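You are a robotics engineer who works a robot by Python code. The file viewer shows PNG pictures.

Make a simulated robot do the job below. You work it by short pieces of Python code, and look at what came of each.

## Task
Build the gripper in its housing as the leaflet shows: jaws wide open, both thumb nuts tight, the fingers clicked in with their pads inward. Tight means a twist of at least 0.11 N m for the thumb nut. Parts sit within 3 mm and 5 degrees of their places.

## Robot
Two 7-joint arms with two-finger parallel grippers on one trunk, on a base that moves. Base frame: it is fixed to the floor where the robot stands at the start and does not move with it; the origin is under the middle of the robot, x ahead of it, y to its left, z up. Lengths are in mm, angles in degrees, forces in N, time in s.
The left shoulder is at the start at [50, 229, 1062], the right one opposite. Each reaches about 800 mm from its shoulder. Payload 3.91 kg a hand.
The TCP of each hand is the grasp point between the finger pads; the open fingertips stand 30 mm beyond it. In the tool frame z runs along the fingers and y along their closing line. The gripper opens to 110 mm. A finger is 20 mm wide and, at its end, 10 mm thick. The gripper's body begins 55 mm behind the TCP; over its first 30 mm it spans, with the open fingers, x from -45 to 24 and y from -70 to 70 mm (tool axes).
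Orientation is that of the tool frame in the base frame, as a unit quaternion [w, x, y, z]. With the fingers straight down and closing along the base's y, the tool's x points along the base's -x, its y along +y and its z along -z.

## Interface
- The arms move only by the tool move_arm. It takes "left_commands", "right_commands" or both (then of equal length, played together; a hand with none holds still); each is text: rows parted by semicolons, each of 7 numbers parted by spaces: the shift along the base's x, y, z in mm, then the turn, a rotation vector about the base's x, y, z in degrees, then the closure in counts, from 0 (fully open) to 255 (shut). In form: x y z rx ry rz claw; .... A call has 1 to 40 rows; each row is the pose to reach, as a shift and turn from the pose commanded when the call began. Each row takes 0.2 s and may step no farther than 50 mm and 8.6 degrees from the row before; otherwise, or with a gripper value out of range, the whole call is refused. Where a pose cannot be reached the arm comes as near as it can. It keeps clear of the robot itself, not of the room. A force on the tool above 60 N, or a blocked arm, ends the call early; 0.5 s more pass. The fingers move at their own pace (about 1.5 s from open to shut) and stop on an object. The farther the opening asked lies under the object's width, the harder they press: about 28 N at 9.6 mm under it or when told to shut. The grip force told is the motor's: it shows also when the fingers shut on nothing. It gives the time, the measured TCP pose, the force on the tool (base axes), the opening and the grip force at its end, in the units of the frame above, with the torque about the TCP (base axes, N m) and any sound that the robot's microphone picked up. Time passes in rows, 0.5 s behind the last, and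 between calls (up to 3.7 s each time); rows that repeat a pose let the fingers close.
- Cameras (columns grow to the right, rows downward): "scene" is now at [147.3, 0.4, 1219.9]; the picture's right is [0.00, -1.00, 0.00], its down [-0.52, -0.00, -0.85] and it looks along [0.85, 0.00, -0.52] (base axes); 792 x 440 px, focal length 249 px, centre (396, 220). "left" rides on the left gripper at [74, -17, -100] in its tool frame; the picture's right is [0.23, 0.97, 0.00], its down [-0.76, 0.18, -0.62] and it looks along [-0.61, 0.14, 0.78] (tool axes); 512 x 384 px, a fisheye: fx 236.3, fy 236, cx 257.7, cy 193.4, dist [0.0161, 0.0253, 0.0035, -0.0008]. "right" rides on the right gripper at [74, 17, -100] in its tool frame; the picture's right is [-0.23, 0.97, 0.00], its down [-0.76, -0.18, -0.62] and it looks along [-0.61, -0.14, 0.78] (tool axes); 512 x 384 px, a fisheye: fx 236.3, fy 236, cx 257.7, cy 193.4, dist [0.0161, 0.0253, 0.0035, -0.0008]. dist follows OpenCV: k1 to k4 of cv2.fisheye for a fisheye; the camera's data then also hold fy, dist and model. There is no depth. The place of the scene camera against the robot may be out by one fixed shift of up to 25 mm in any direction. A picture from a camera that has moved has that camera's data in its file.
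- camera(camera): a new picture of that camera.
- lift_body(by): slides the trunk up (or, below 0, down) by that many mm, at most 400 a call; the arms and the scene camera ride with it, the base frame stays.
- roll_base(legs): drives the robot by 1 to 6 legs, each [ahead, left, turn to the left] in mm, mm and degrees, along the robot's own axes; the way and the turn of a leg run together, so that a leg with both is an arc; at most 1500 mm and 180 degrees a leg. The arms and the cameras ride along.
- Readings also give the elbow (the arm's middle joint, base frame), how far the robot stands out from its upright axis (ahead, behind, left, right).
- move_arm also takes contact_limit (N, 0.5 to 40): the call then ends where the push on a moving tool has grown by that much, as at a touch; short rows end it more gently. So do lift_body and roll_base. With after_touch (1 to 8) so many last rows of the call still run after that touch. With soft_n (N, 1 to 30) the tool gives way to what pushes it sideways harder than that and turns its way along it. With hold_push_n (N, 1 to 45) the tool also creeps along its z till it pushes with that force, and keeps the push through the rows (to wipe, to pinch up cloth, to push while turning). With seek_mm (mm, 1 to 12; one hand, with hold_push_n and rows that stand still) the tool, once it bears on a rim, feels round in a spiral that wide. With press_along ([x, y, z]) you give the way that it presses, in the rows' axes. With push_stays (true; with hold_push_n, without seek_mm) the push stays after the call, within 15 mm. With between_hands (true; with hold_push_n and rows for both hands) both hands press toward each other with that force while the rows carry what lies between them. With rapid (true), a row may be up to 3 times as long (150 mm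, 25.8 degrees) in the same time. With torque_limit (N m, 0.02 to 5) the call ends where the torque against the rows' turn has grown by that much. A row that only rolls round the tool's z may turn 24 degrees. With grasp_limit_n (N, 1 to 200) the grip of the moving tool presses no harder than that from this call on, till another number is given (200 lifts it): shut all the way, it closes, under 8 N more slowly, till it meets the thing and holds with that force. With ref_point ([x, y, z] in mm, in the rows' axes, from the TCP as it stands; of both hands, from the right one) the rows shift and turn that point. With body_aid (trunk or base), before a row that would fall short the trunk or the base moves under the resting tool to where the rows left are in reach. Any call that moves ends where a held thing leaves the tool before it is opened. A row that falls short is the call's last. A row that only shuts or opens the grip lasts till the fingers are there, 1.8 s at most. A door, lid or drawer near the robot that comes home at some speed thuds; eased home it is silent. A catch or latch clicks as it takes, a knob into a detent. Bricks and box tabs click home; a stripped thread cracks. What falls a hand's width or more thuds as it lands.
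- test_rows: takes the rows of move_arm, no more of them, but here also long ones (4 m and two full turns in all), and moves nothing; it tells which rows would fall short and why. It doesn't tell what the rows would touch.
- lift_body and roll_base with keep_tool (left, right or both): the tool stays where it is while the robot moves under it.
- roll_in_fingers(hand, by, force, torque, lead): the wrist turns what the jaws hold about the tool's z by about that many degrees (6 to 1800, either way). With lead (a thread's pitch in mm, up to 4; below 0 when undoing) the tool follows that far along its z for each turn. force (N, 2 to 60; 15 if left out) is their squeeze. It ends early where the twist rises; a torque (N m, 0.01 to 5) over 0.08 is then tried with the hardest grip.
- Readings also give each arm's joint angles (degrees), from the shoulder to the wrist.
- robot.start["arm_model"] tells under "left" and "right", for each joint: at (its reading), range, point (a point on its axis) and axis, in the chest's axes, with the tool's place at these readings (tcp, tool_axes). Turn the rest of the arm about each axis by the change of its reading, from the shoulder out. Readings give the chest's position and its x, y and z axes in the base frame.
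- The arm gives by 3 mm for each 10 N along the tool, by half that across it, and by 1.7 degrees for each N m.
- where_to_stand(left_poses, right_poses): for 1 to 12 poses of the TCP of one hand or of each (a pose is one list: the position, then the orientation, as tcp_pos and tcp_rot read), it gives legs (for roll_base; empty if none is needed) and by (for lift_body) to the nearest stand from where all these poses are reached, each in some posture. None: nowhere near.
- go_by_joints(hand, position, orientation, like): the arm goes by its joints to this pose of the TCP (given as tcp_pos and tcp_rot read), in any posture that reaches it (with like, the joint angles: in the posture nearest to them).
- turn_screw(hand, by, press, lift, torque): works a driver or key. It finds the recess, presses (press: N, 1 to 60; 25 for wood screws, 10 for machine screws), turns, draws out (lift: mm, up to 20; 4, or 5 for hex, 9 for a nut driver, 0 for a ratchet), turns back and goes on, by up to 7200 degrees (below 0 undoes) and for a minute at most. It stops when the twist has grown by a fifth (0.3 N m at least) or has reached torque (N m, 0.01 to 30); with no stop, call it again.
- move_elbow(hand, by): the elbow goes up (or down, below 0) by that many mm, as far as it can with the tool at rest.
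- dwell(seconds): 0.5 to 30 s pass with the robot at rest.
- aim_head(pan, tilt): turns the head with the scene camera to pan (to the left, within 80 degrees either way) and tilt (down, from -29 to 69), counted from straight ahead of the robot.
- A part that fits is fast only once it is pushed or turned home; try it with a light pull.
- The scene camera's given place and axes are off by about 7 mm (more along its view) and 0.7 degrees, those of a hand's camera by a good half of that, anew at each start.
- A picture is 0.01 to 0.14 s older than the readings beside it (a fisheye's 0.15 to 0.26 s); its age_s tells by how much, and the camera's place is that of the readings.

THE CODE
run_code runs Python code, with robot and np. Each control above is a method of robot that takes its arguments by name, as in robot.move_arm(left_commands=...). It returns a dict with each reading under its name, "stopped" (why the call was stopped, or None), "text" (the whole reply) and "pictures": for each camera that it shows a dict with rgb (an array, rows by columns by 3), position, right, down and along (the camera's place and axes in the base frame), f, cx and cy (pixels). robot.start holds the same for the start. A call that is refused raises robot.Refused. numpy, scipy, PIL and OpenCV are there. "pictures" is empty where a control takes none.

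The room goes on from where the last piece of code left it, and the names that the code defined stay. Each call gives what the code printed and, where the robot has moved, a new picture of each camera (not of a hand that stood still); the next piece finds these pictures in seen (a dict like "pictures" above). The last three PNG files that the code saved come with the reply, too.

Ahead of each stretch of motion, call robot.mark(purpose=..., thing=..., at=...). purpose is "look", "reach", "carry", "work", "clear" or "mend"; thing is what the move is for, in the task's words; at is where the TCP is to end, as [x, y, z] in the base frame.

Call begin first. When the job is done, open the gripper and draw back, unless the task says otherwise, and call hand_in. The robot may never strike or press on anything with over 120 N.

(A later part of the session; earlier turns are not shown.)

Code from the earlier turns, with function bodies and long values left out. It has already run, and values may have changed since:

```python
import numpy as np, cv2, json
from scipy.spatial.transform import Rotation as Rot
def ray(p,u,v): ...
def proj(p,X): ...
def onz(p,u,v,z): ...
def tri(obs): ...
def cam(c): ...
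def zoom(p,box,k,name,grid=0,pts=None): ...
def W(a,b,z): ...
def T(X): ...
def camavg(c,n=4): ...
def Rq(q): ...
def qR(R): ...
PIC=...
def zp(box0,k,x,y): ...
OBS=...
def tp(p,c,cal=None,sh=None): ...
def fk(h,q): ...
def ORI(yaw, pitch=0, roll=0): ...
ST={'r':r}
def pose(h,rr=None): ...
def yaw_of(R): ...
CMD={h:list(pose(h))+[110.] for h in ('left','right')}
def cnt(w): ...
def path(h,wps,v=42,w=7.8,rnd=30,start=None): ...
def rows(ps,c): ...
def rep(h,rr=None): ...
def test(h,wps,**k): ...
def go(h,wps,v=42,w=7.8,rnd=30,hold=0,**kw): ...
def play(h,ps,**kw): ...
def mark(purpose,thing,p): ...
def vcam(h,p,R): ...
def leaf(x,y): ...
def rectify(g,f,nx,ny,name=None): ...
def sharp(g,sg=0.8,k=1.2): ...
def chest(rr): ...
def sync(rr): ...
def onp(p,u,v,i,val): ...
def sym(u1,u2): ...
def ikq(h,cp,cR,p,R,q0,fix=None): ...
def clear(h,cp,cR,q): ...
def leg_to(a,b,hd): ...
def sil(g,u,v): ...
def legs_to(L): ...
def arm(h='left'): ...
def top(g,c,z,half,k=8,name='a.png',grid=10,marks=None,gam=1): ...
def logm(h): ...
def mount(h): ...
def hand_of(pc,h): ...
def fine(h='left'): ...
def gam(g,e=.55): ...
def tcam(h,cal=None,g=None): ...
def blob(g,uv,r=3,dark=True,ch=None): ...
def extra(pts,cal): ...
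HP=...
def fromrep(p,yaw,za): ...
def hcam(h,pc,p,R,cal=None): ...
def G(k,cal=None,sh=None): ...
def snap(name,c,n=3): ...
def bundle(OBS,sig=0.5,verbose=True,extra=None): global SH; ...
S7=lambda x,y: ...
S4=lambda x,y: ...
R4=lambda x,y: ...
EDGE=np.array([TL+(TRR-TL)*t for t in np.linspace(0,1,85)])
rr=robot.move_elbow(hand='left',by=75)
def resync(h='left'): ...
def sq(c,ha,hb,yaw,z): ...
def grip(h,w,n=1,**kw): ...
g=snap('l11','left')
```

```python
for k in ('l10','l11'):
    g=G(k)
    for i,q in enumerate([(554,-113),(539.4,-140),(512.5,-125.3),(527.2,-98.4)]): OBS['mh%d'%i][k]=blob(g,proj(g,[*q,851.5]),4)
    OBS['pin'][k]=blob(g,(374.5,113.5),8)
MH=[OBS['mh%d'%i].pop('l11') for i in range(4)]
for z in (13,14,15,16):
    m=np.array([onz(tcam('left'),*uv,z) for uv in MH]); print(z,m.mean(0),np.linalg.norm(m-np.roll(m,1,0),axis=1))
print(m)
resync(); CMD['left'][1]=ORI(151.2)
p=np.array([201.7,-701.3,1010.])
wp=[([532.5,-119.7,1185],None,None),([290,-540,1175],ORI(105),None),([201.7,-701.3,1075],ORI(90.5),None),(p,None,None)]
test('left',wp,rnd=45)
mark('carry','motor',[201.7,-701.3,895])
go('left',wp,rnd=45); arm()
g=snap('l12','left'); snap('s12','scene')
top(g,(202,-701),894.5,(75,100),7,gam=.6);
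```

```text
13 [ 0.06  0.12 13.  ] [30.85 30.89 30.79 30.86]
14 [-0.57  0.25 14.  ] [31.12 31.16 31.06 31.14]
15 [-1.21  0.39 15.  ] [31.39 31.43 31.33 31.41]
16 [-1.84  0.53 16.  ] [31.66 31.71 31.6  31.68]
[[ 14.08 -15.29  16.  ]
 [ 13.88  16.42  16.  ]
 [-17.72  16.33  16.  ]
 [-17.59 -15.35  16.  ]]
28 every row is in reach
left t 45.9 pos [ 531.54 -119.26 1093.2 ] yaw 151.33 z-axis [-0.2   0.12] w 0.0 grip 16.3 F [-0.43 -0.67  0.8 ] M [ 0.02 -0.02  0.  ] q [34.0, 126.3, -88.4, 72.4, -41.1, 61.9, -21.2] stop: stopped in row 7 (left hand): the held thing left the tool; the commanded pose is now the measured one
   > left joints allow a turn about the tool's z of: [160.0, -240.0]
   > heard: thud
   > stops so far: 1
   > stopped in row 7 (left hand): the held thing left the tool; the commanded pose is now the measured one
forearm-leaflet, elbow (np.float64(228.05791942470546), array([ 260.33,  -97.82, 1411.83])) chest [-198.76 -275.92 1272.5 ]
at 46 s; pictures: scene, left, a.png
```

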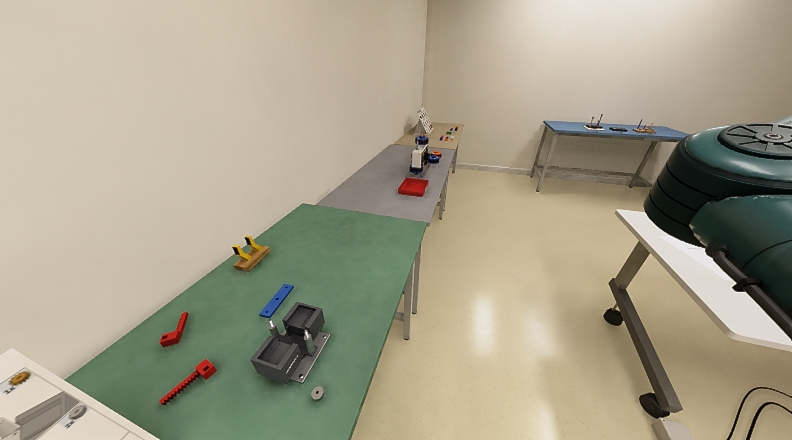

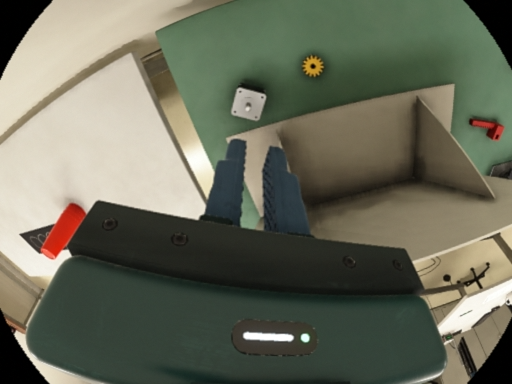

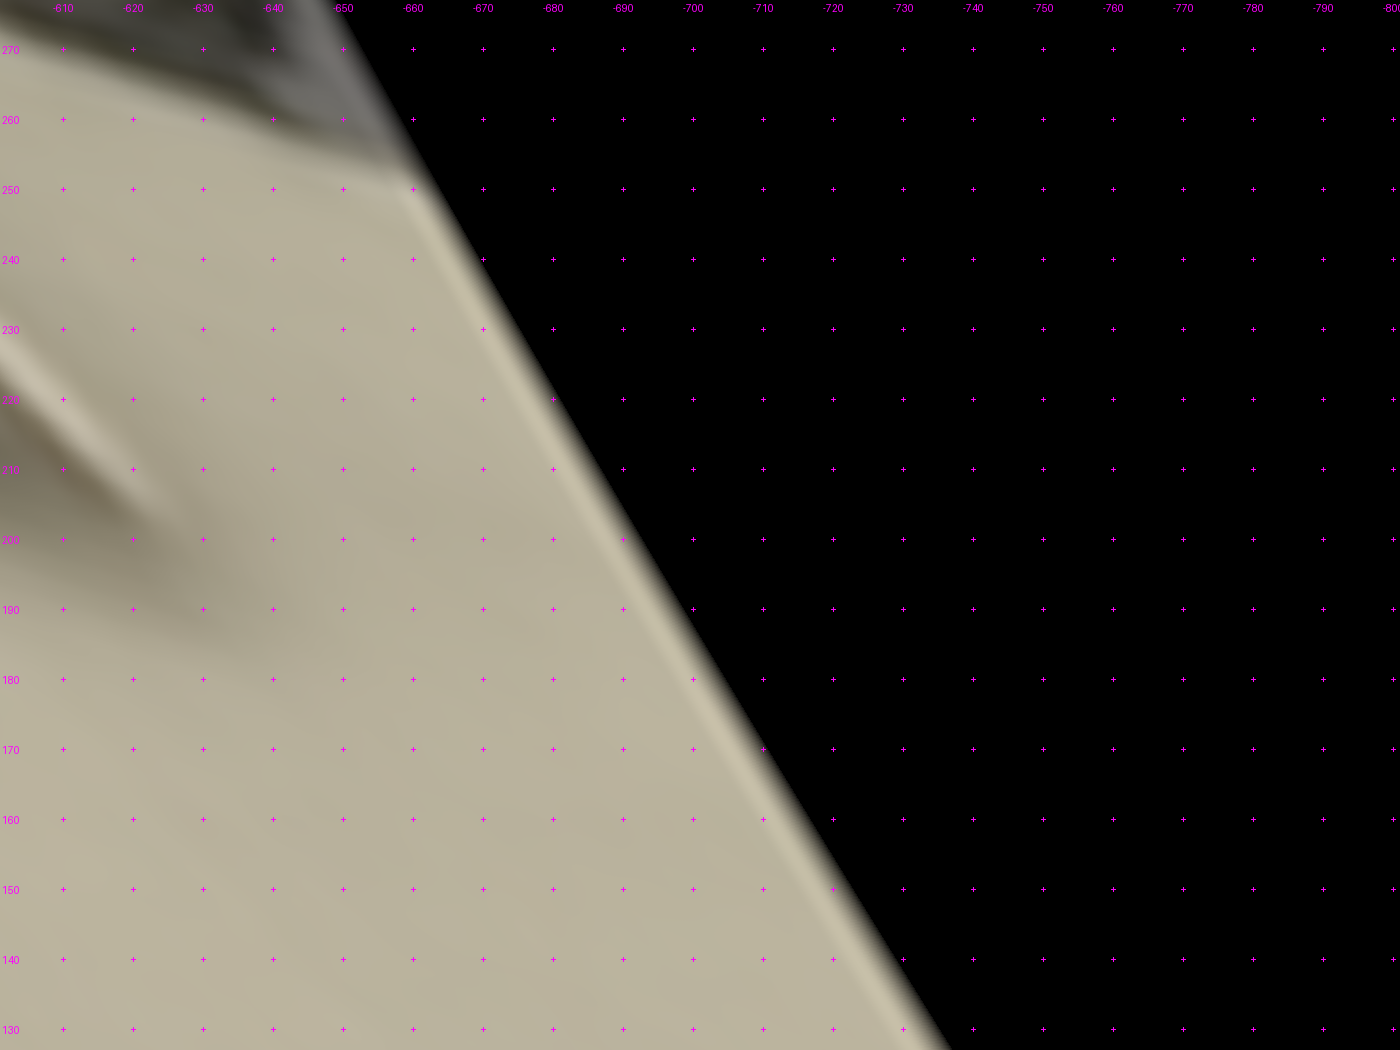

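```python
g=G('l12')
top(g,(530,-160),851.5,(70,90),7);
print(rows(path('left',wp,rnd=45,start=[np.array([532.2,-119.7,865.2]),ORI(151.2),0]),[np.array([532.2,-119.7,865.2]),ORI(151.2),0]).split(';')[:8])
```

```text
['0.011 0.007 13.509 0.000 0.000 0.000 255', ' 0.032 0.021 40.527 0.000 0.000 0.000 255', ' 0.064 0.041 81.054 0.000 0.000 0.000 255', ' 0.096 0.062 121.581 0.000 0.000 0.000 255', ' 0.128 0.082 162.109 0.000 0.000 0.000 255', ' 0.160 0.103 202.636 0.000 0.000 0.000 255', ' 0.192 0.124 243.163 0.000 0.000 0.000 255', ' 0.250 -0.396 283.668 0.000 0.000 -0.051 255']
at 46 s; pictures: a.png
```

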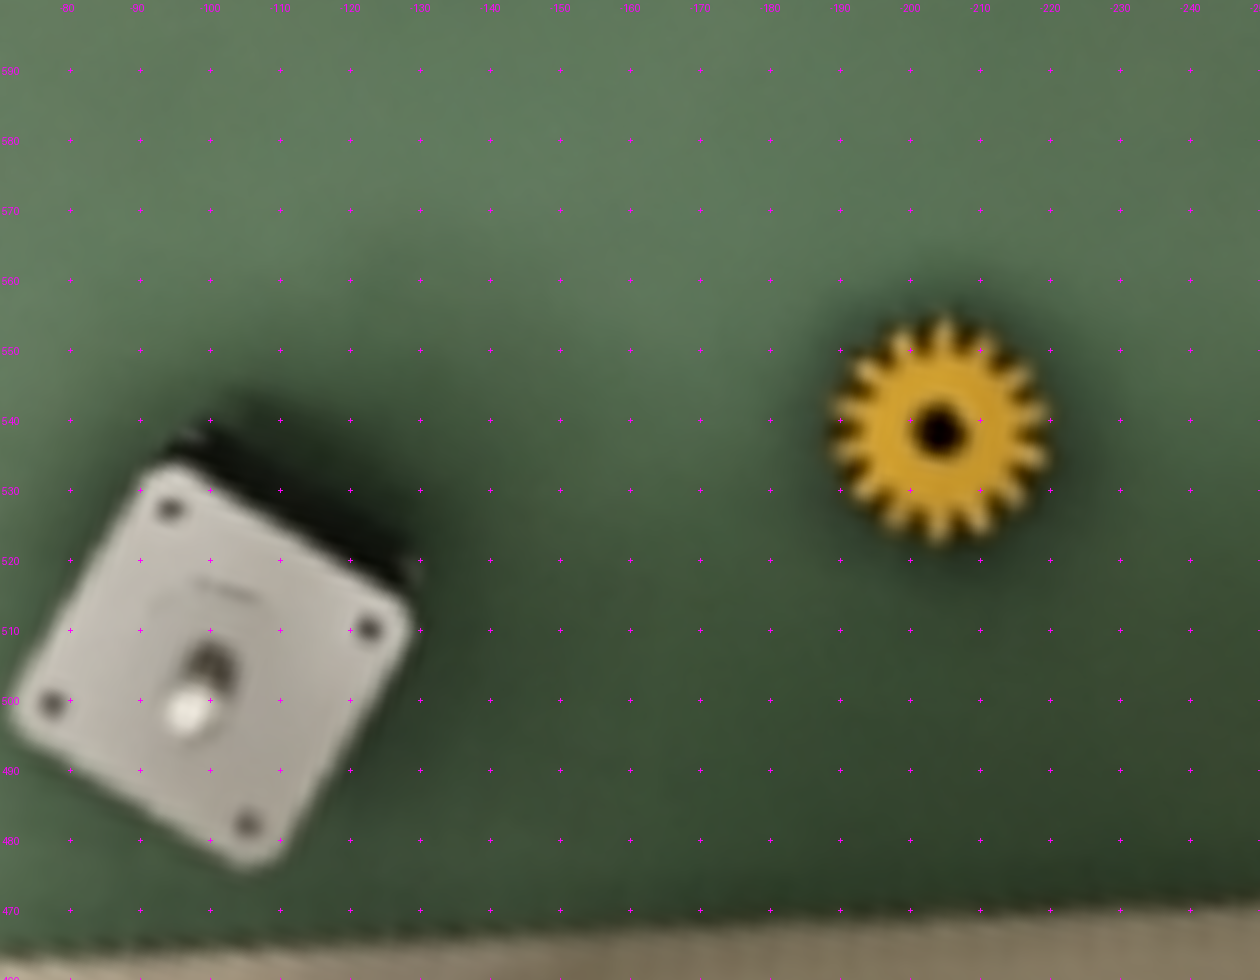

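```python
def dwell(t=.5,h='left'):
    ST['r']=robot.dwell(seconds=t); rep(h)
dwell()
g=snap('l12','left'); top(g,(525,-150),851.5,(70,90),7);
```

```text
left t 46.4 pos [ 532.13 -119.27 1093.2 ] yaw 151.44 z-axis [-0.26  0.02] w 0.0 grip 21.7 F [0.77 0.46 1.  ] M [0.01 0.   0.03] q [34.0, 126.3, -88.3, 72.3, -41.0, 62.1, -21.3] stop: None
   > stops so far: 1
at 46 s; pictures: scene, a.png
```

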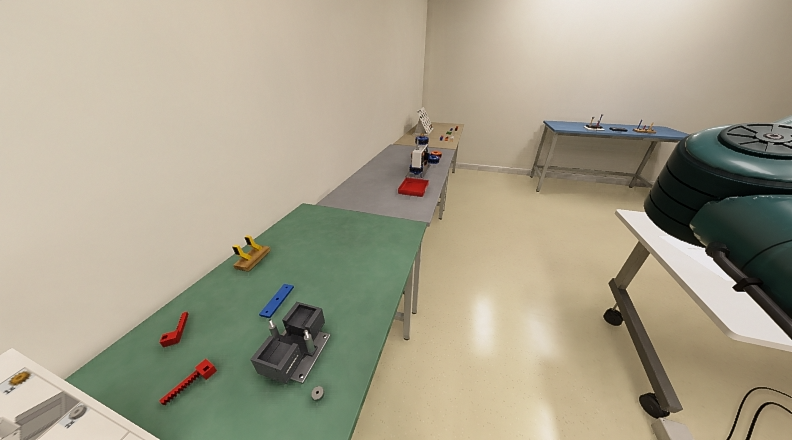

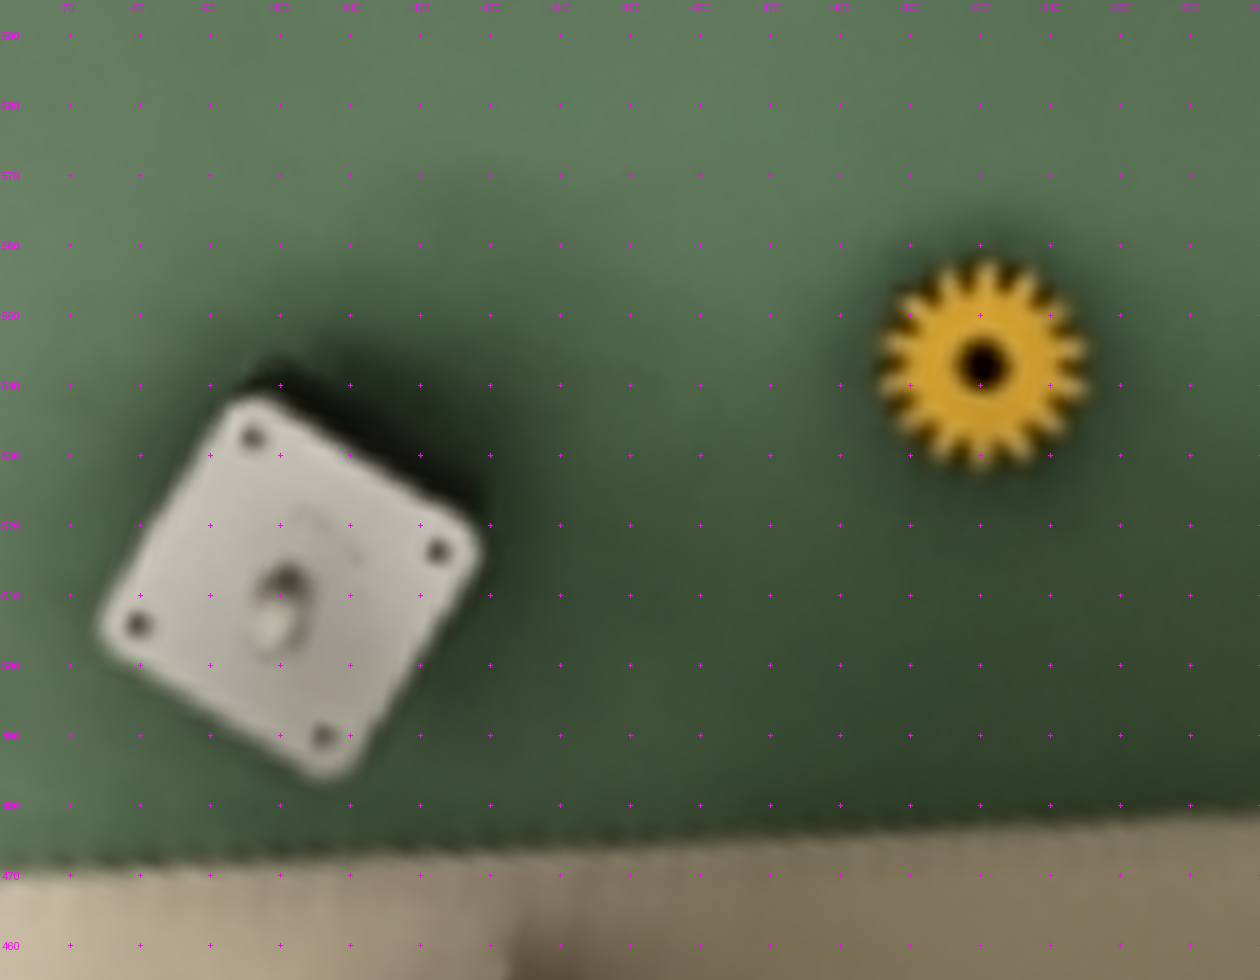

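```python
cp,cR=chest(ST['r'])
for z in (862,856):
  for j1 in (30,50,65,80):
    q,e=ikq('left',cp,cR,np.array([511,-101.2,z]),ORI(148.7),np.array([j1,100,-130,60,-30,50,-10.]),(0,j1))
    print(z,q,round(e,1),clear('left',cp,cR,q))
resync()
mark('mend','motor',[511,-101,858])
go('left',[([530,-115,955],ORI(148.7),66),([513,-102,918],None,None)],v=32); arm()
g=snap('l13','left'); top(g,(505,-115),851.5,(60,70),7);
```

```text
862 [  30.     96.76 -118.18   60.32   -3.4    35.59  -47.9 ] 0.0 (np.float64(52.35675515833675), array([ 328.38, -156.84, 1284.31]))
862 [  50.     98.67 -132.25   60.32  -13.71   36.1   -42.19] 0.0 (np.float64(51.07375156633654), array([ 322.86, -142.23, 1282.94]))
862 [  65.    101.43 -140.37   60.32  -25.23   37.4   -36.04] 0.0 (np.float64(49.05206156324981), array([ 315.73, -125.96, 1279.32]))
862 [  80.    106.12 -144.64   60.32  -41.66   40.74  -28.04] 0.0 (np.float64(44.83636871977328), array([ 303.42, -102.71, 1269.54]))
856 [  30.     95.52 -119.26   59.27   -1.45   35.53  -48.99] 0.0 (np.float64(48.92401146133019), array([ 329.51, -159.59, 1278.52]))
856 [  50.     97.2  -134.2    59.28  -10.27   35.82  -44.15] 0.0 (np.float64(47.90487254255595), array([ 325.01, -147.26, 1277.73]))
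856 [  65.     99.72 -143.06   59.28  -20.71   36.74  -38.55] 0.0 (np.float64(46.180218535637984), array([ 318.96, -132.75, 1275.21]))
856 [  79.98  104.82 -147.     59.85  -38.5    39.4   -29.47] 1.1 (np.float64(42.054260502274424), array([ 306.5 , -108.1 , 1268.03]))
left t 48.4 pos [ 512.08 -100.17  916.3 ] yaw 148.92 z-axis [0. 0.] w 66.1 grip 0.2 F [0.97 0.21 0.3 ] M [ 0.01 -0.01  0.  ] q [46.1, 109.1, -117.4, 68.1, -31.6, 40.3, -31.3] stop: None
   > left joints allow a turn about the tool's z of: [150.0, -230.0]
   > stops so far: 1
forearm-leaflet, elbow (np.float64(82.62654869377019), array([ 303.87, -112.02, 1324.61])) chest [-198.07 -275.77 1272.6 ]
at 48 s; pictures: scene, left, a.png
```

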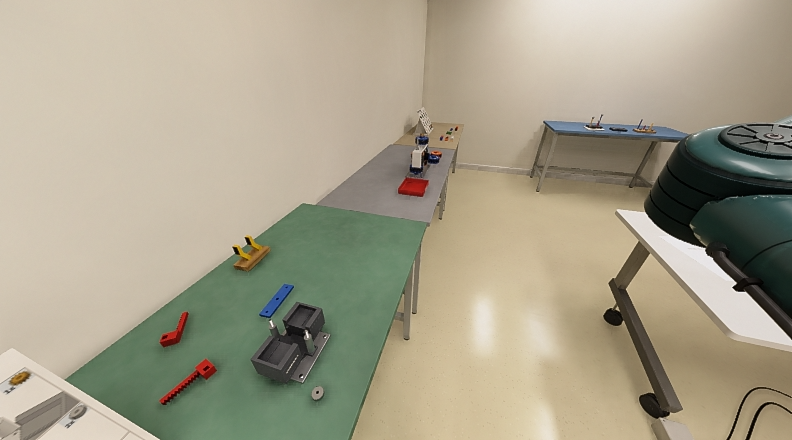

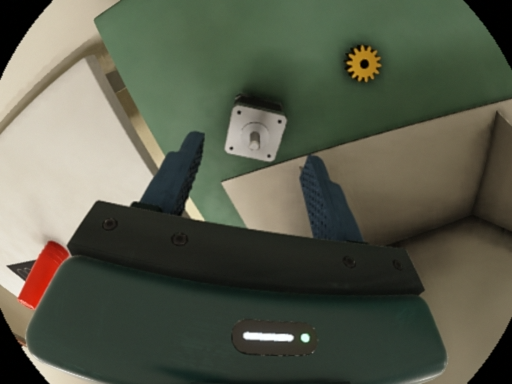

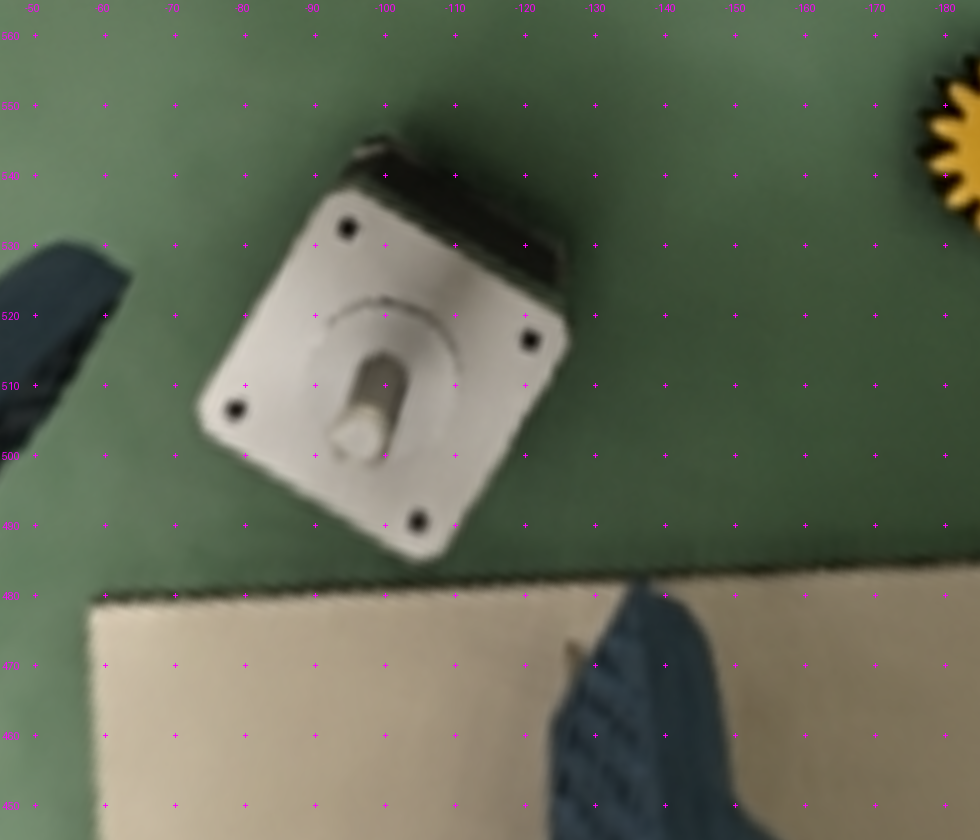

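```python
resync()
go('left',[([511.5,-99.7,858.5],ORI(148.4),58)],v=16); arm()
grip('left',0,2)
def inhand():
    g=tcam('left',None,camavg('left',2)); z0=inhand.z
    uv=[blob(g,proj(g,[sx*15.5,sy*15.5,z0]),5) for sx,sy in ((1,-1),(1,1),(-1,1),(-1,-1))]
    uv=[blob(g,q,4) for q in uv]
    m=np.array([onz(g,*q,z0) for q in uv]); sp=np.linalg.norm(m-np.roll(m,1,0),axis=1).mean()
    z=g['position'][2]+(z0-g['position'][2])*31/sp; m=np.array([onz(g,*q,z) for q in uv])
    print('  in hand',m.mean(0),np.linalg.norm(m-np.roll(m,1,0),axis=1)); return m.mean(0)
inhand.z=pose('left')[0][2]-851.5; inhand()
resync(); go('left',[(CMD['left'][0]+[3,0,16],None,None)],v=9,hold=3); inhand()
```

```text
left t 50.2 pos [ 513.08 -102.12  860.1 ] yaw 148.46 z-axis [-0.04  0.16] w 56.9 grip 0.1 F [-0.27 -0.78 -0.7 ] M [-0.01 -0.01 -0.06] q [55.2, 98.7, -136.3, 59.6, -15.6, 36.5, -41.4] stop: None
   > left joints allow a turn about the tool's z of: [150.0, -220.0]
   > stops so far: 1
forearm-leaflet, elbow (np.float64(49.776719920522524), array([ 321.99, -139.9 , 1279.64])) chest [-198.21 -275.8  1272.6 ]
left t 51.2 pos [ 513.08 -102.12  860.  ] yaw 148.46 z-axis [-0.04  0.16] w 41.5 grip 28.0 F [-0.03  0.14  0.  ] M [-0.03 -0.01  0.03] q [55.2, 98.7, -136.3, 59.6, -15.6, 36.5, -41.4] stop: None
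   > left joints allow a turn about the tool's z of: [150.0, -220.0]
   > stops so far: 1
  in hand [-1.66  0.24  6.56] [31.02 31.07 30.94 30.97]
left t 52.7 pos [ 516.39 -101.04  875.1 ] yaw 148.46 z-axis [-0.1   0.06] w 41.5 grip 27.8 F [-1.14  0.26 -2.3 ] M [ 0.04 -0.03 -0.05] q [45.6, 100.4, -126.2, 61.2, -16.3, 37.4, -40.9] stop: None
   > left joints allow a turn about the tool's z of: [150.0, -220.0]
   > stops so far: 1
  in hand [-1.63  0.24  6.5 ] [31.   31.07 30.97 30.96]
at 53 s; pictures: scene, left
```

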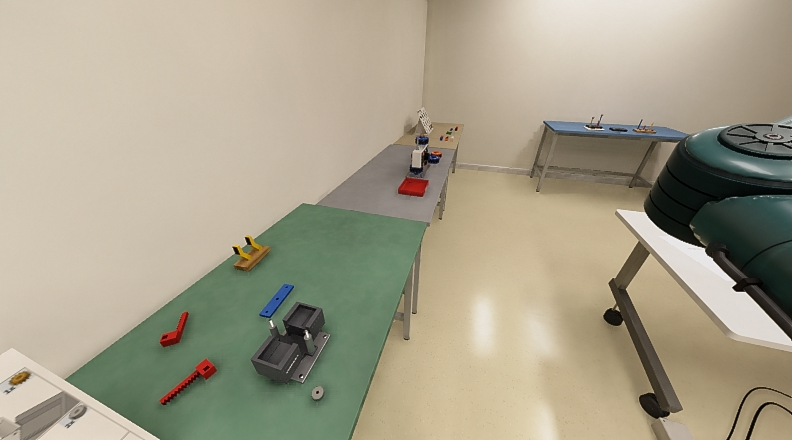

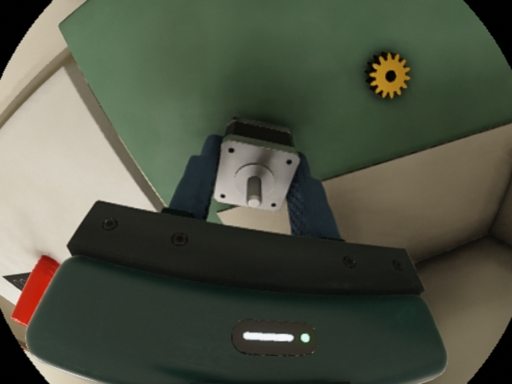

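```python
CP=np.array([-197.8,-276.0,1273.1]); CR=Rot.from_euler('z',-73.8,degrees=True).as_matrix()
D=[('l7',[99.0,119.7,-70.2,121.3,-79.0,115.7,23.0],[344.92,-308.42,1201.7]),
('l8',[80.4,122.2,-89.5,69.2,-82.5,84.7,-11.6],[543,-128,1080]),
('l9',[91.1,119.1,-117.6,66.4,-79.2,65.8,-9.9],[531,-123,950]),
('l9',[48.9,111.2,-109.1,66.7,-43.3,48.6,-21.0],[531,-123,950]),
('l10',[58.7,97.1,-135.8,55.5,-20.6,40.1,-34.3],[531.25,-118.98,867.3]),
('l11',[58.5,97.1,-135.6,55.5,-20.7,40.0,-34.0],[531.25,-118.98,867.3]),
('l12',[34.0,126.3,-88.3,72.3,-41.0,62.1,-21.3],[532.13,-119.27,1093.2]),
('l13',[46.1,109.1,-117.4,68.1,-31.6,40.3,-31.3],[513,-102,918]),
('l14',[45.6,100.4,-126.2,61.2,-16.3,37.4,-40.9],np.array([513,-102,918])+np.array([511.5,-99.7,858.5])-[512.08,-100.17,916.3]+[3,0,16])]
snap('l14','left')
for k,q,c in D:
    f=CR@fk('left',q)[1]+CP; c=np.array(c)
    g0=tp(PIC[k][0],'left',np.zeros(6)); pc=g0['position']-HP[k][1].apply([74,-17,-100])
    print(k,'fk-cmd',f-c,'read-cmd',HP[k][0]-c,'cam-cmd',pc-c)
```

```text
l7 fk-cmd [-0.18 -0.47  0.71] read-cmd [0. 0. 0.] cam-cmd [-0.31 -0.51  1.49]
l8 fk-cmd [ 1.46 -1.58  2.84] read-cmd [ 2.92 -0.88  3.1 ] cam-cmd [ 0.8  -3.    3.62]
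l9 fk-cmd [1.03 0.71 0.22] read-cmd [ 1.33 -0.21  1.  ] cam-cmd [ 0.87 -0.7   1.48]
l9 fk-cmd [0.98 0.01 1.84] read-cmd [ 1.33 -0.21  1.  ] cam-cmd [ 0.87 -0.7   1.48]
l10 fk-cmd [ 0.08 -0.81 -1.09] read-cmd [ 1.13 -0.46 -2.1 ] cam-cmd [ 0.25 -1.67 -0.34]
l11 fk-cmd [ 0.56 -0.63 -0.9 ] read-cmd [ 0.97 -0.71 -2.1 ] cam-cmd [ 0.39 -1.93 -0.4 ]
l12 fk-cmd [-0.28  0.1   0.95] read-cmd [-0. -0.  0.] cam-cmd [-0.69 -2.11  0.23]
l13 fk-cmd [-1.95  1.74 -0.68] read-cmd [-0.92  1.83 -1.7 ] cam-cmd [-1.04  0.82  0.1 ]
l14 fk-cmd [-0.88  0.09 -0.56] read-cmd [ 0.97  0.49 -1.1 ] cam-cmd [-0.15  0.23 -1.05]
at 53 s; pictures: none, as the robot has not moved
```

```python
EST=[]
def est(h='left',show=True):
    p,R=pose(h); _,t,Rt,_=fk(h,ST['r'][h+'_joint angles']); f=CR@t+CP
    g0=tp(cam(h),h,np.zeros(6)); t0=tcam(h,np.zeros(6))
    Rc=Rot.from_matrix(np.stack([g0[k] for k in ('right','down','along')],1)@np.stack([t0[k] for k in ('right','down','along')],1).T)
    Rm=Rot.concatenate([R,Rc,Rot.from_matrix(CR@Rt)]).mean()
    pc=g0['position']-Rm.apply(t0['position'])
    e=(p+f+pc)/3; EST.append((p,f,pc))
    if show: print('  est',e,'yaw %.2f'%yaw_of(Rm),'tilt',np.degrees(Rm.apply([0,0,1])[:2]),'| read',p-e,'fk',f-e,'cam',pc-e,'| cmd',CMD[h][0]-e)
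    return e,Rm
def snap(name,c,n=3):
    PIC[name]=(camavg(c,n),c)
    if c!='scene': HP[name]=est(c)
    return G(name)
def resync(h='left'): CMD[h][0]=est(h,False)[0]
resync()
p=np.array([201.7,-703,1000.])
wp=[([530,-112,930],None,None),([530,-125,1180],None,None),([290,-540,1170],ORI(105),None),([201.7,-703,1065],ORI(90.5),None),(p,None,None)]
mark('carry','motor',[201.7,-703,886])
go('left',wp,v=32,rnd=45,hold=1); arm(); inhand.z=6.5; inhand()
g=snap('l15','left'); snap('s15','scene')
top(g,(202,-701),894.5,(75,100),7,gam=.6);
```

```text
left t 62.0 pos [ 198.77 -703.55 1000.3 ] yaw 90.48 z-axis [0.2  0.11] w 41.5 grip 28.1 F [ 0.01 -0.36 -3.  ] M [-0.04 -0.   -0.01] q [65.1, 42.9, -66.7, 84.2, -108.7, 93.7, 21.3] stop: None
   > left joints allow a turn about the tool's z of: [190.0, -160.0]
   > stops so far: 1
forearm-leaflet, elbow (np.float64(174.12464415014344), array([ 287.41, -417.9 , 1178.81])) chest [-197.61 -276.9  1272.6 ]
  in hand [-1.79  0.29  6.73] [31.04 31.03 30.91 31.02]
  est [ 199.23 -704.37 1001.36] yaw 90.56 tilt [0.19 0.03] | read [-0.46  0.82 -1.06] fk [0.09 0.32 0.84] cam [ 0.37 -1.14  0.22] | cmd [ 2.47  1.37 -1.36]
at 62 s; pictures: scene, left, a.png
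```

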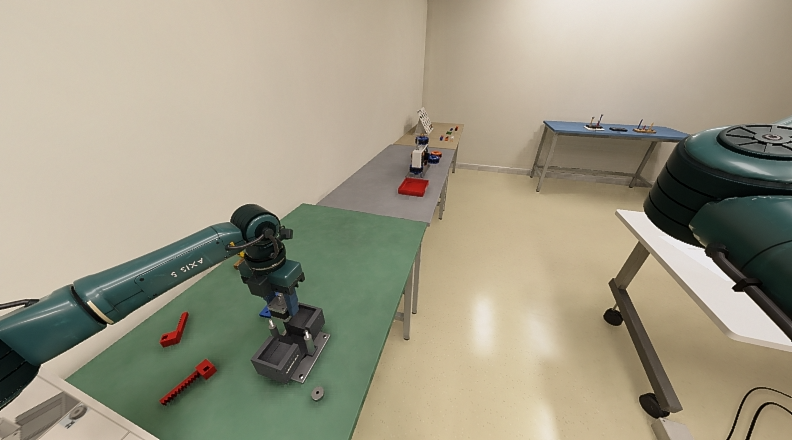

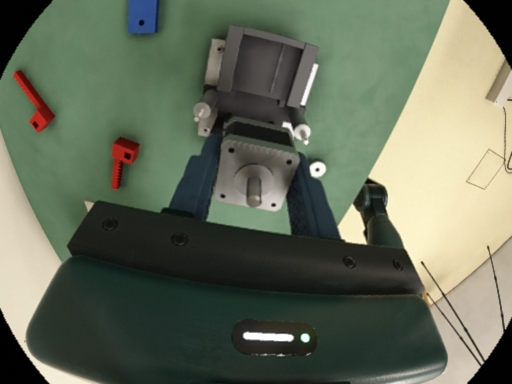

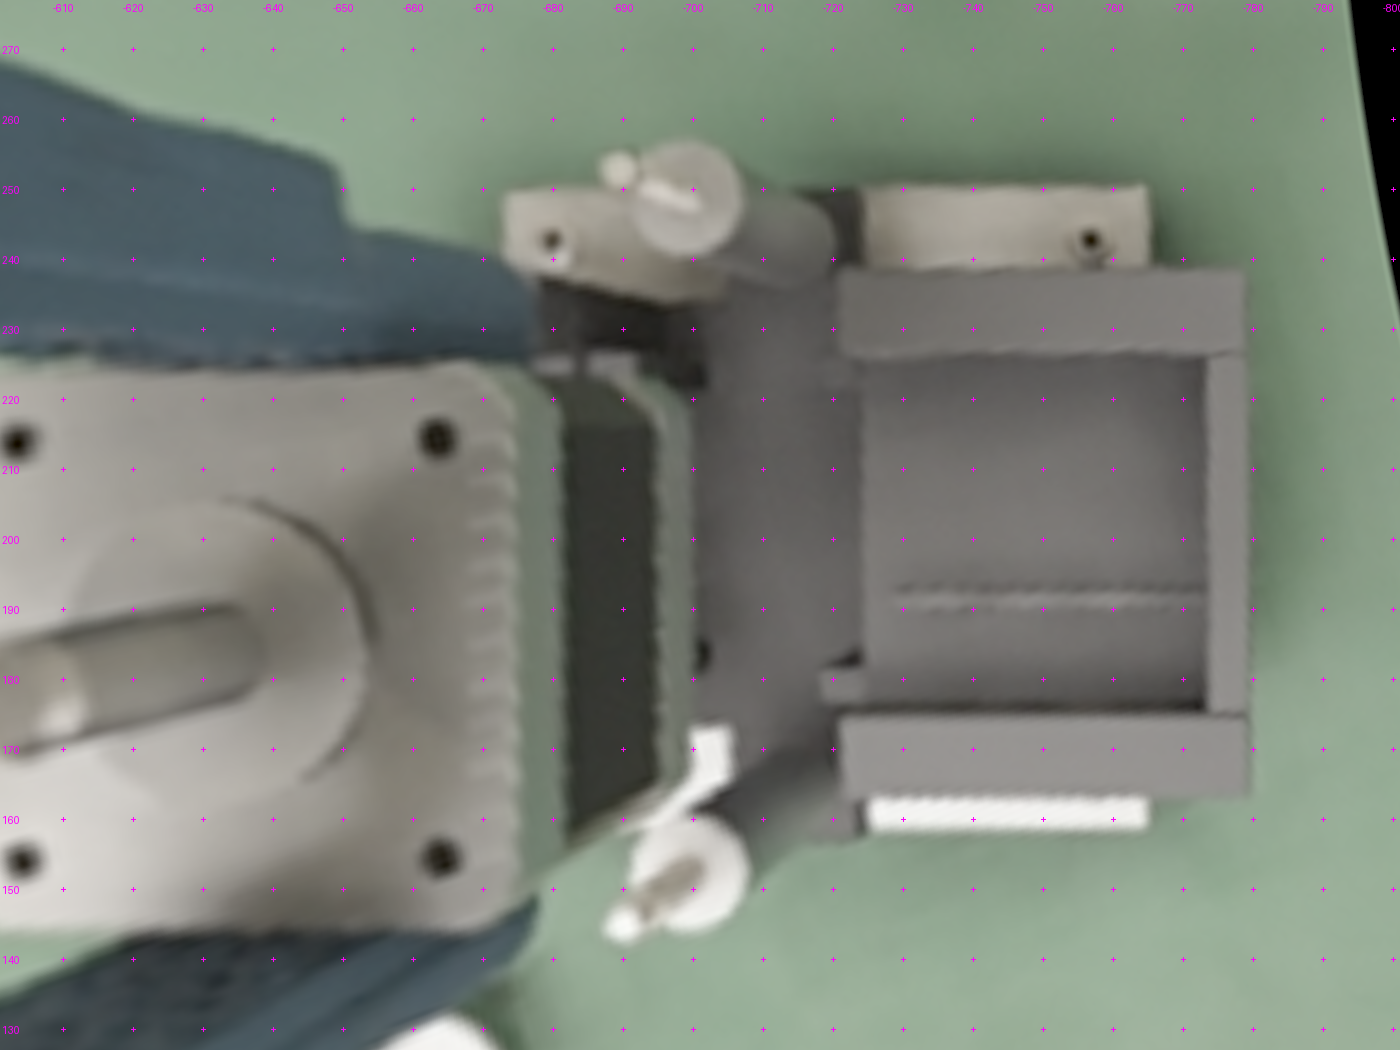

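```python
resync()
go('left',[([201.1,-701.5,946],ORI(90.4),None)],v=18,hold=1)
g=snap('l16','left'); snap('s16','scene'); m=inhand()
e,R=HP['l16']; mc=e+R.apply(m); print('motor',mc)
top(g,(202,-721),894.5,(65,75),9,gam=.6,marks=[sq(mc,21.1,21.1,yaw_of(R),894.5),sq(mc,21.1,21.1,yaw_of(R),mc[2]-37.5)]);
```

```text
left t 63.5 pos [ 202.36 -702.05  943.9 ] yaw 90.48 z-axis [0.2  0.11] w 41.5 grip 28.6 F [ 0.45 -0.41 -2.4 ] M [-0.01 -0.02 -0.01] q [60.2, 41.9, -68.7, 80.7, -111.7, 87.0, 19.6] stop: None
   > left joints allow a turn about the tool's z of: [190.0, -180.0]
   > stops so far: 1
  est [ 202.19 -701.49  944.54] yaw 90.53 tilt [0.22 0.05] | read [ 0.16 -0.56 -0.64] fk [-0.14  0.33  0.49] cam [-0.02  0.23  0.15] | cmd [-1.09 -0.01  1.46]
  in hand [-1.75  0.27  6.68] [30.98 31.06 30.96 31.  ]
motor [ 201.94 -699.73  937.87]
at 64 s; pictures: scene, left, a.png
```

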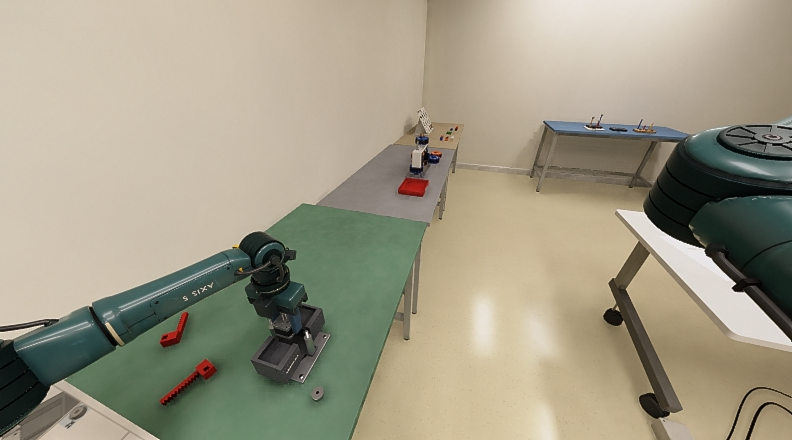

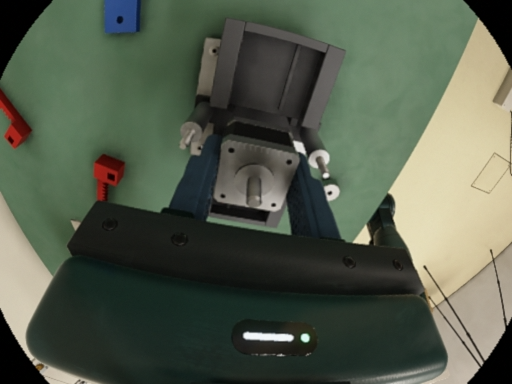

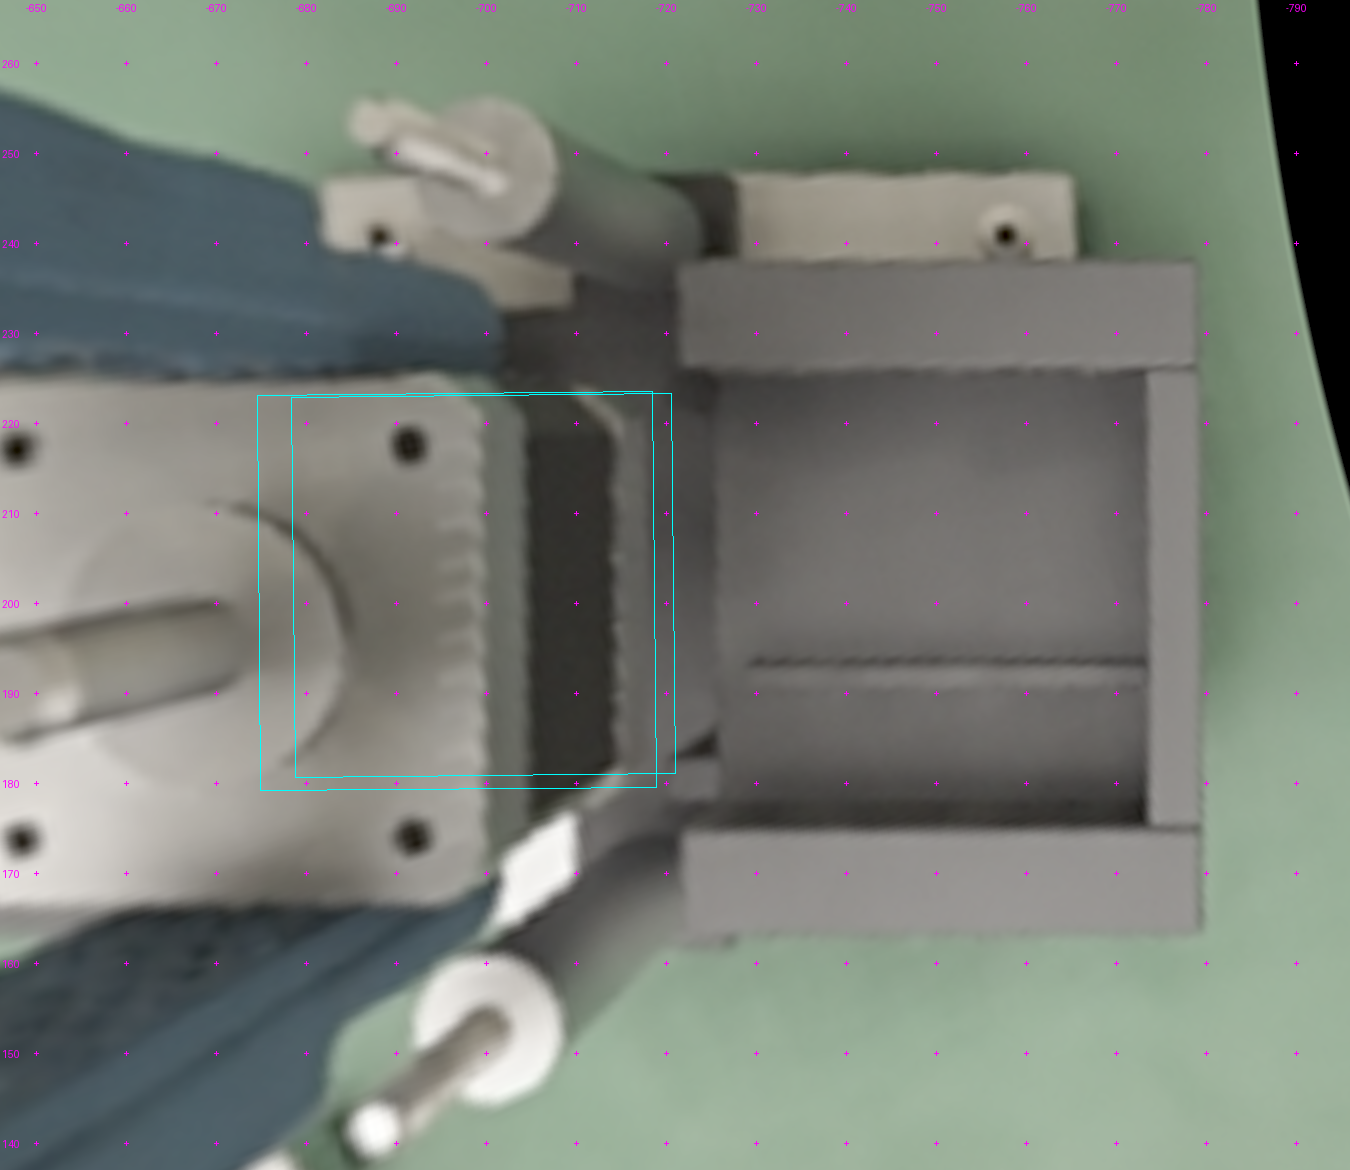

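```python
resync(); c=CMD['left'][0].copy()
go('left',[(c+[-1.3,-.3,-3],None,None),(c+[-1.3,-.3,-70],None,None)],v=5,rnd=0,contact_limit=7)
g=snap('l17','left'); inhand();
```

```text
left t 67.1 pos [ 202.39 -700.88  889.8 ] yaw 90.33 z-axis [0.1  0.06] w 41.5 grip 28.5 F [-1.94 -0.06 -2.4 ] M [-0.01  0.03 -0.04] q [56.1, 39.3, -70.5, 74.7, -114.0, 80.4, 17.1] stop: stopped in row 15 (left hand): the force on the tool changed by as much as was asked; the commanded pose now lies on the row's line, as far along as the tool got
   > left joints allow a turn about the tool's z of: [190.0, -160.0]
   > stops so far: 1
   > stopped in row 15 (left hand): the force on the tool changed by as much as was asked; the commanded pose now lies on the row's line, as far along as the tool got
  est [ 202.58 -700.9   889.95] yaw 90.35 tilt [0.02 0.08] | read [-0.18  0.01 -0.15] fk [-0.11  0.27 -0.19] cam [ 0.29 -0.29  0.34] | cmd [-0.18  0.01 -0.15]
  in hand [-1.73  0.26  6.6 ] [30.99 31.13 30.86 31.02]
at 67 s; pictures: scene, left
```

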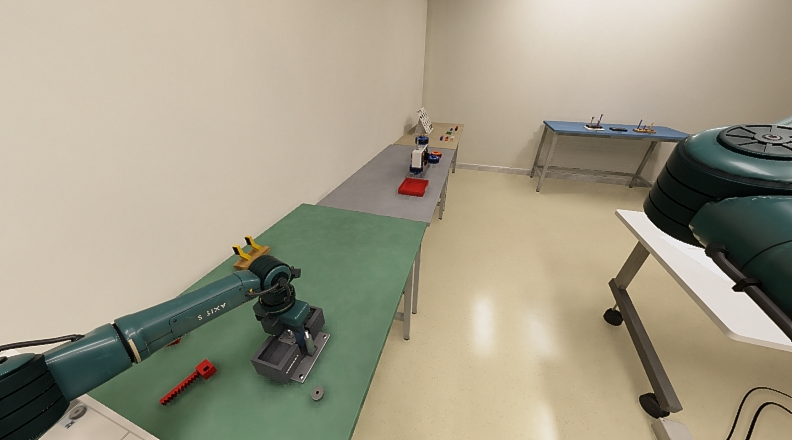

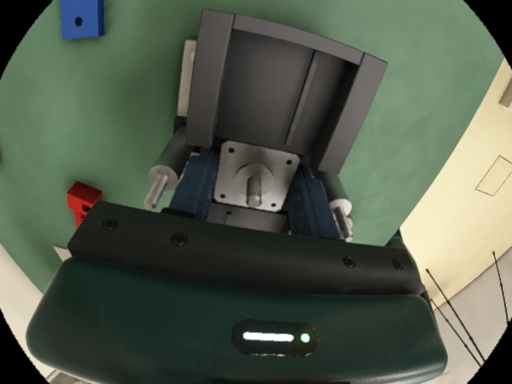

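```python
mark('work','motor',[201.5,-701,887])
CMD['left'][1]=ORI(90.35)
c=CMD['left']
play('left',[(c[0]+[-.8,0,0],c[1],0)]*6,hold_push_n=8)
g=snap('l17','left'); inhand();
top(g,(202,-721),882.5,(65,75),8,gam=.6);
```

```text
left t 68.5 pos [ 202.39 -700.88  889.8 ] yaw 90.33 z-axis [0.1  0.06] w 41.5 grip 27.7 F [-1.43  2.95  5.7 ] M [ 0.06  0.01 -0.06] q [56.1, 39.1, -70.5, 74.5, -114.1, 80.4, 17.1] stop: None
   > left joints allow a turn about the tool's z of: [190.0, -160.0]
   > stops so far: 1
  est [ 202.4  -701.13  889.76] yaw 90.37 tilt [0.05 0.09] | read [-0.    0.25  0.04] fk [-0.48 -0.19 -0.47] cam [ 0.48 -0.05  0.44] | cmd [-0.    0.25  0.04]
  in hand [-1.72  0.25  6.57] [31.02 31.1  30.86 31.02]
at 69 s; pictures: scene, a.png
```

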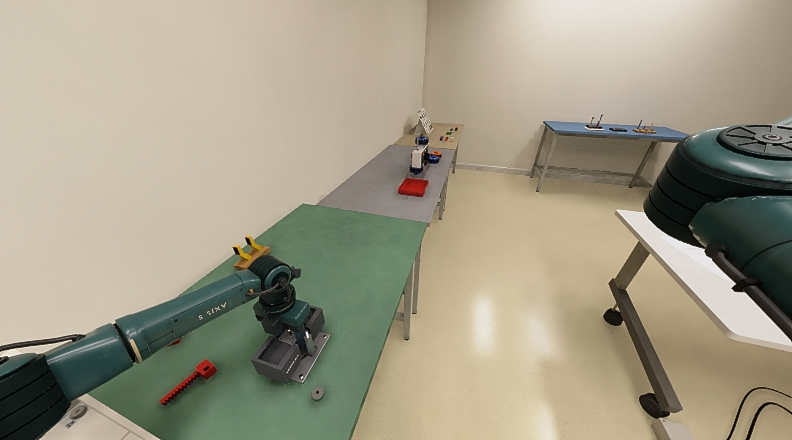

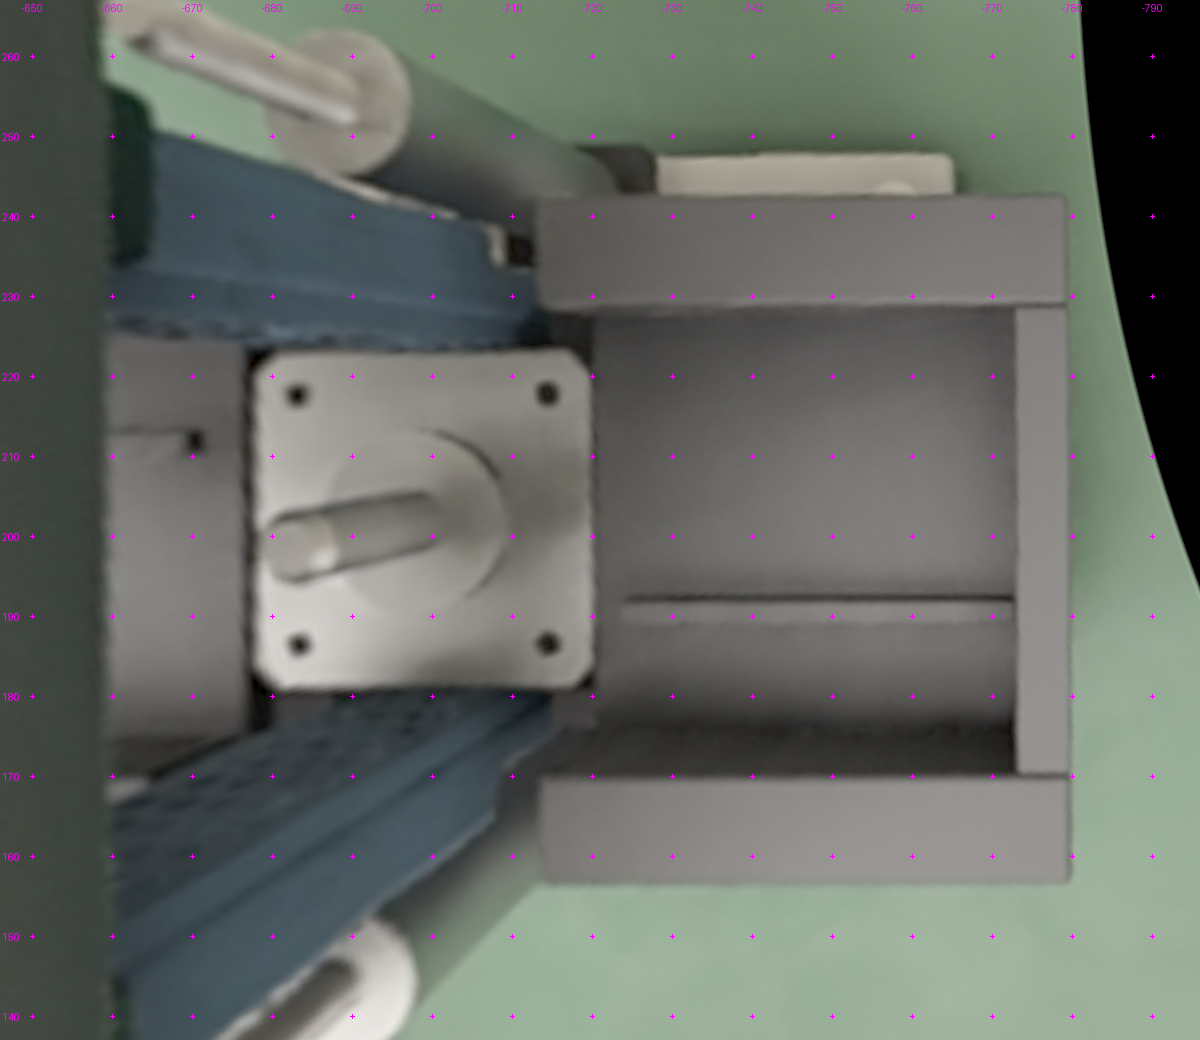

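```python
resync(); c=CMD['left'][0].copy()
mark('clear','motor',[201.5,-701,985])
play('left',[(c+[-.5,0,1],CMD['left'][1],46.5)]*3)
go('left',[(c+[-.8,0,60],None,None),(c+[-.8,0,95],None,50)],v=22,rnd=0)
g=snap('l18','left')
top(g,(202,-701),894.5,(65,90),8,gam=.6);
top(sharp(G('l15')),(440,-610),826,(125,110),5,'b.png');
```

```text
left t 69.2 pos [ 202.11 -700.22  886.5 ] yaw 90.33 z-axis [0.05 0.16] w 46.7 grip 0.1 F [ 0.21  0.7  -0.5 ] M [-0.   -0.02 -0.01] q [55.8, 39.2, -70.6, 74.7, -114.2, 80.2, 17.3] stop: None
   > left joints allow a turn about the tool's z of: [190.0, -160.0]
   > stops so far: 1
left t 71.1 pos [ 201.93 -701.06  981.  ] yaw 90.33 z-axis [ 0.16 -0.05] w 49.6 grip 0.0 F [ 0.27  0.42 -0.1 ] M [0. 0. 0.] q [63.0, 43.3, -67.3, 83.8, -109.7, 91.1, 20.6] stop: None
   > left joints allow a turn about the tool's z of: [190.0, -170.0]
   > stops so far: 1
  est [ 201.95 -700.64  981.36] yaw 90.39 tilt [ 0.13 -0.11] | read [-0.03 -0.42 -0.36] fk [-0.01  0.29 -0.1 ] cam [0.04 0.13 0.46] | cmd [-0.35 -0.49  3.4 ]
at 71 s; pictures: scene, left, a.png, b.png
```

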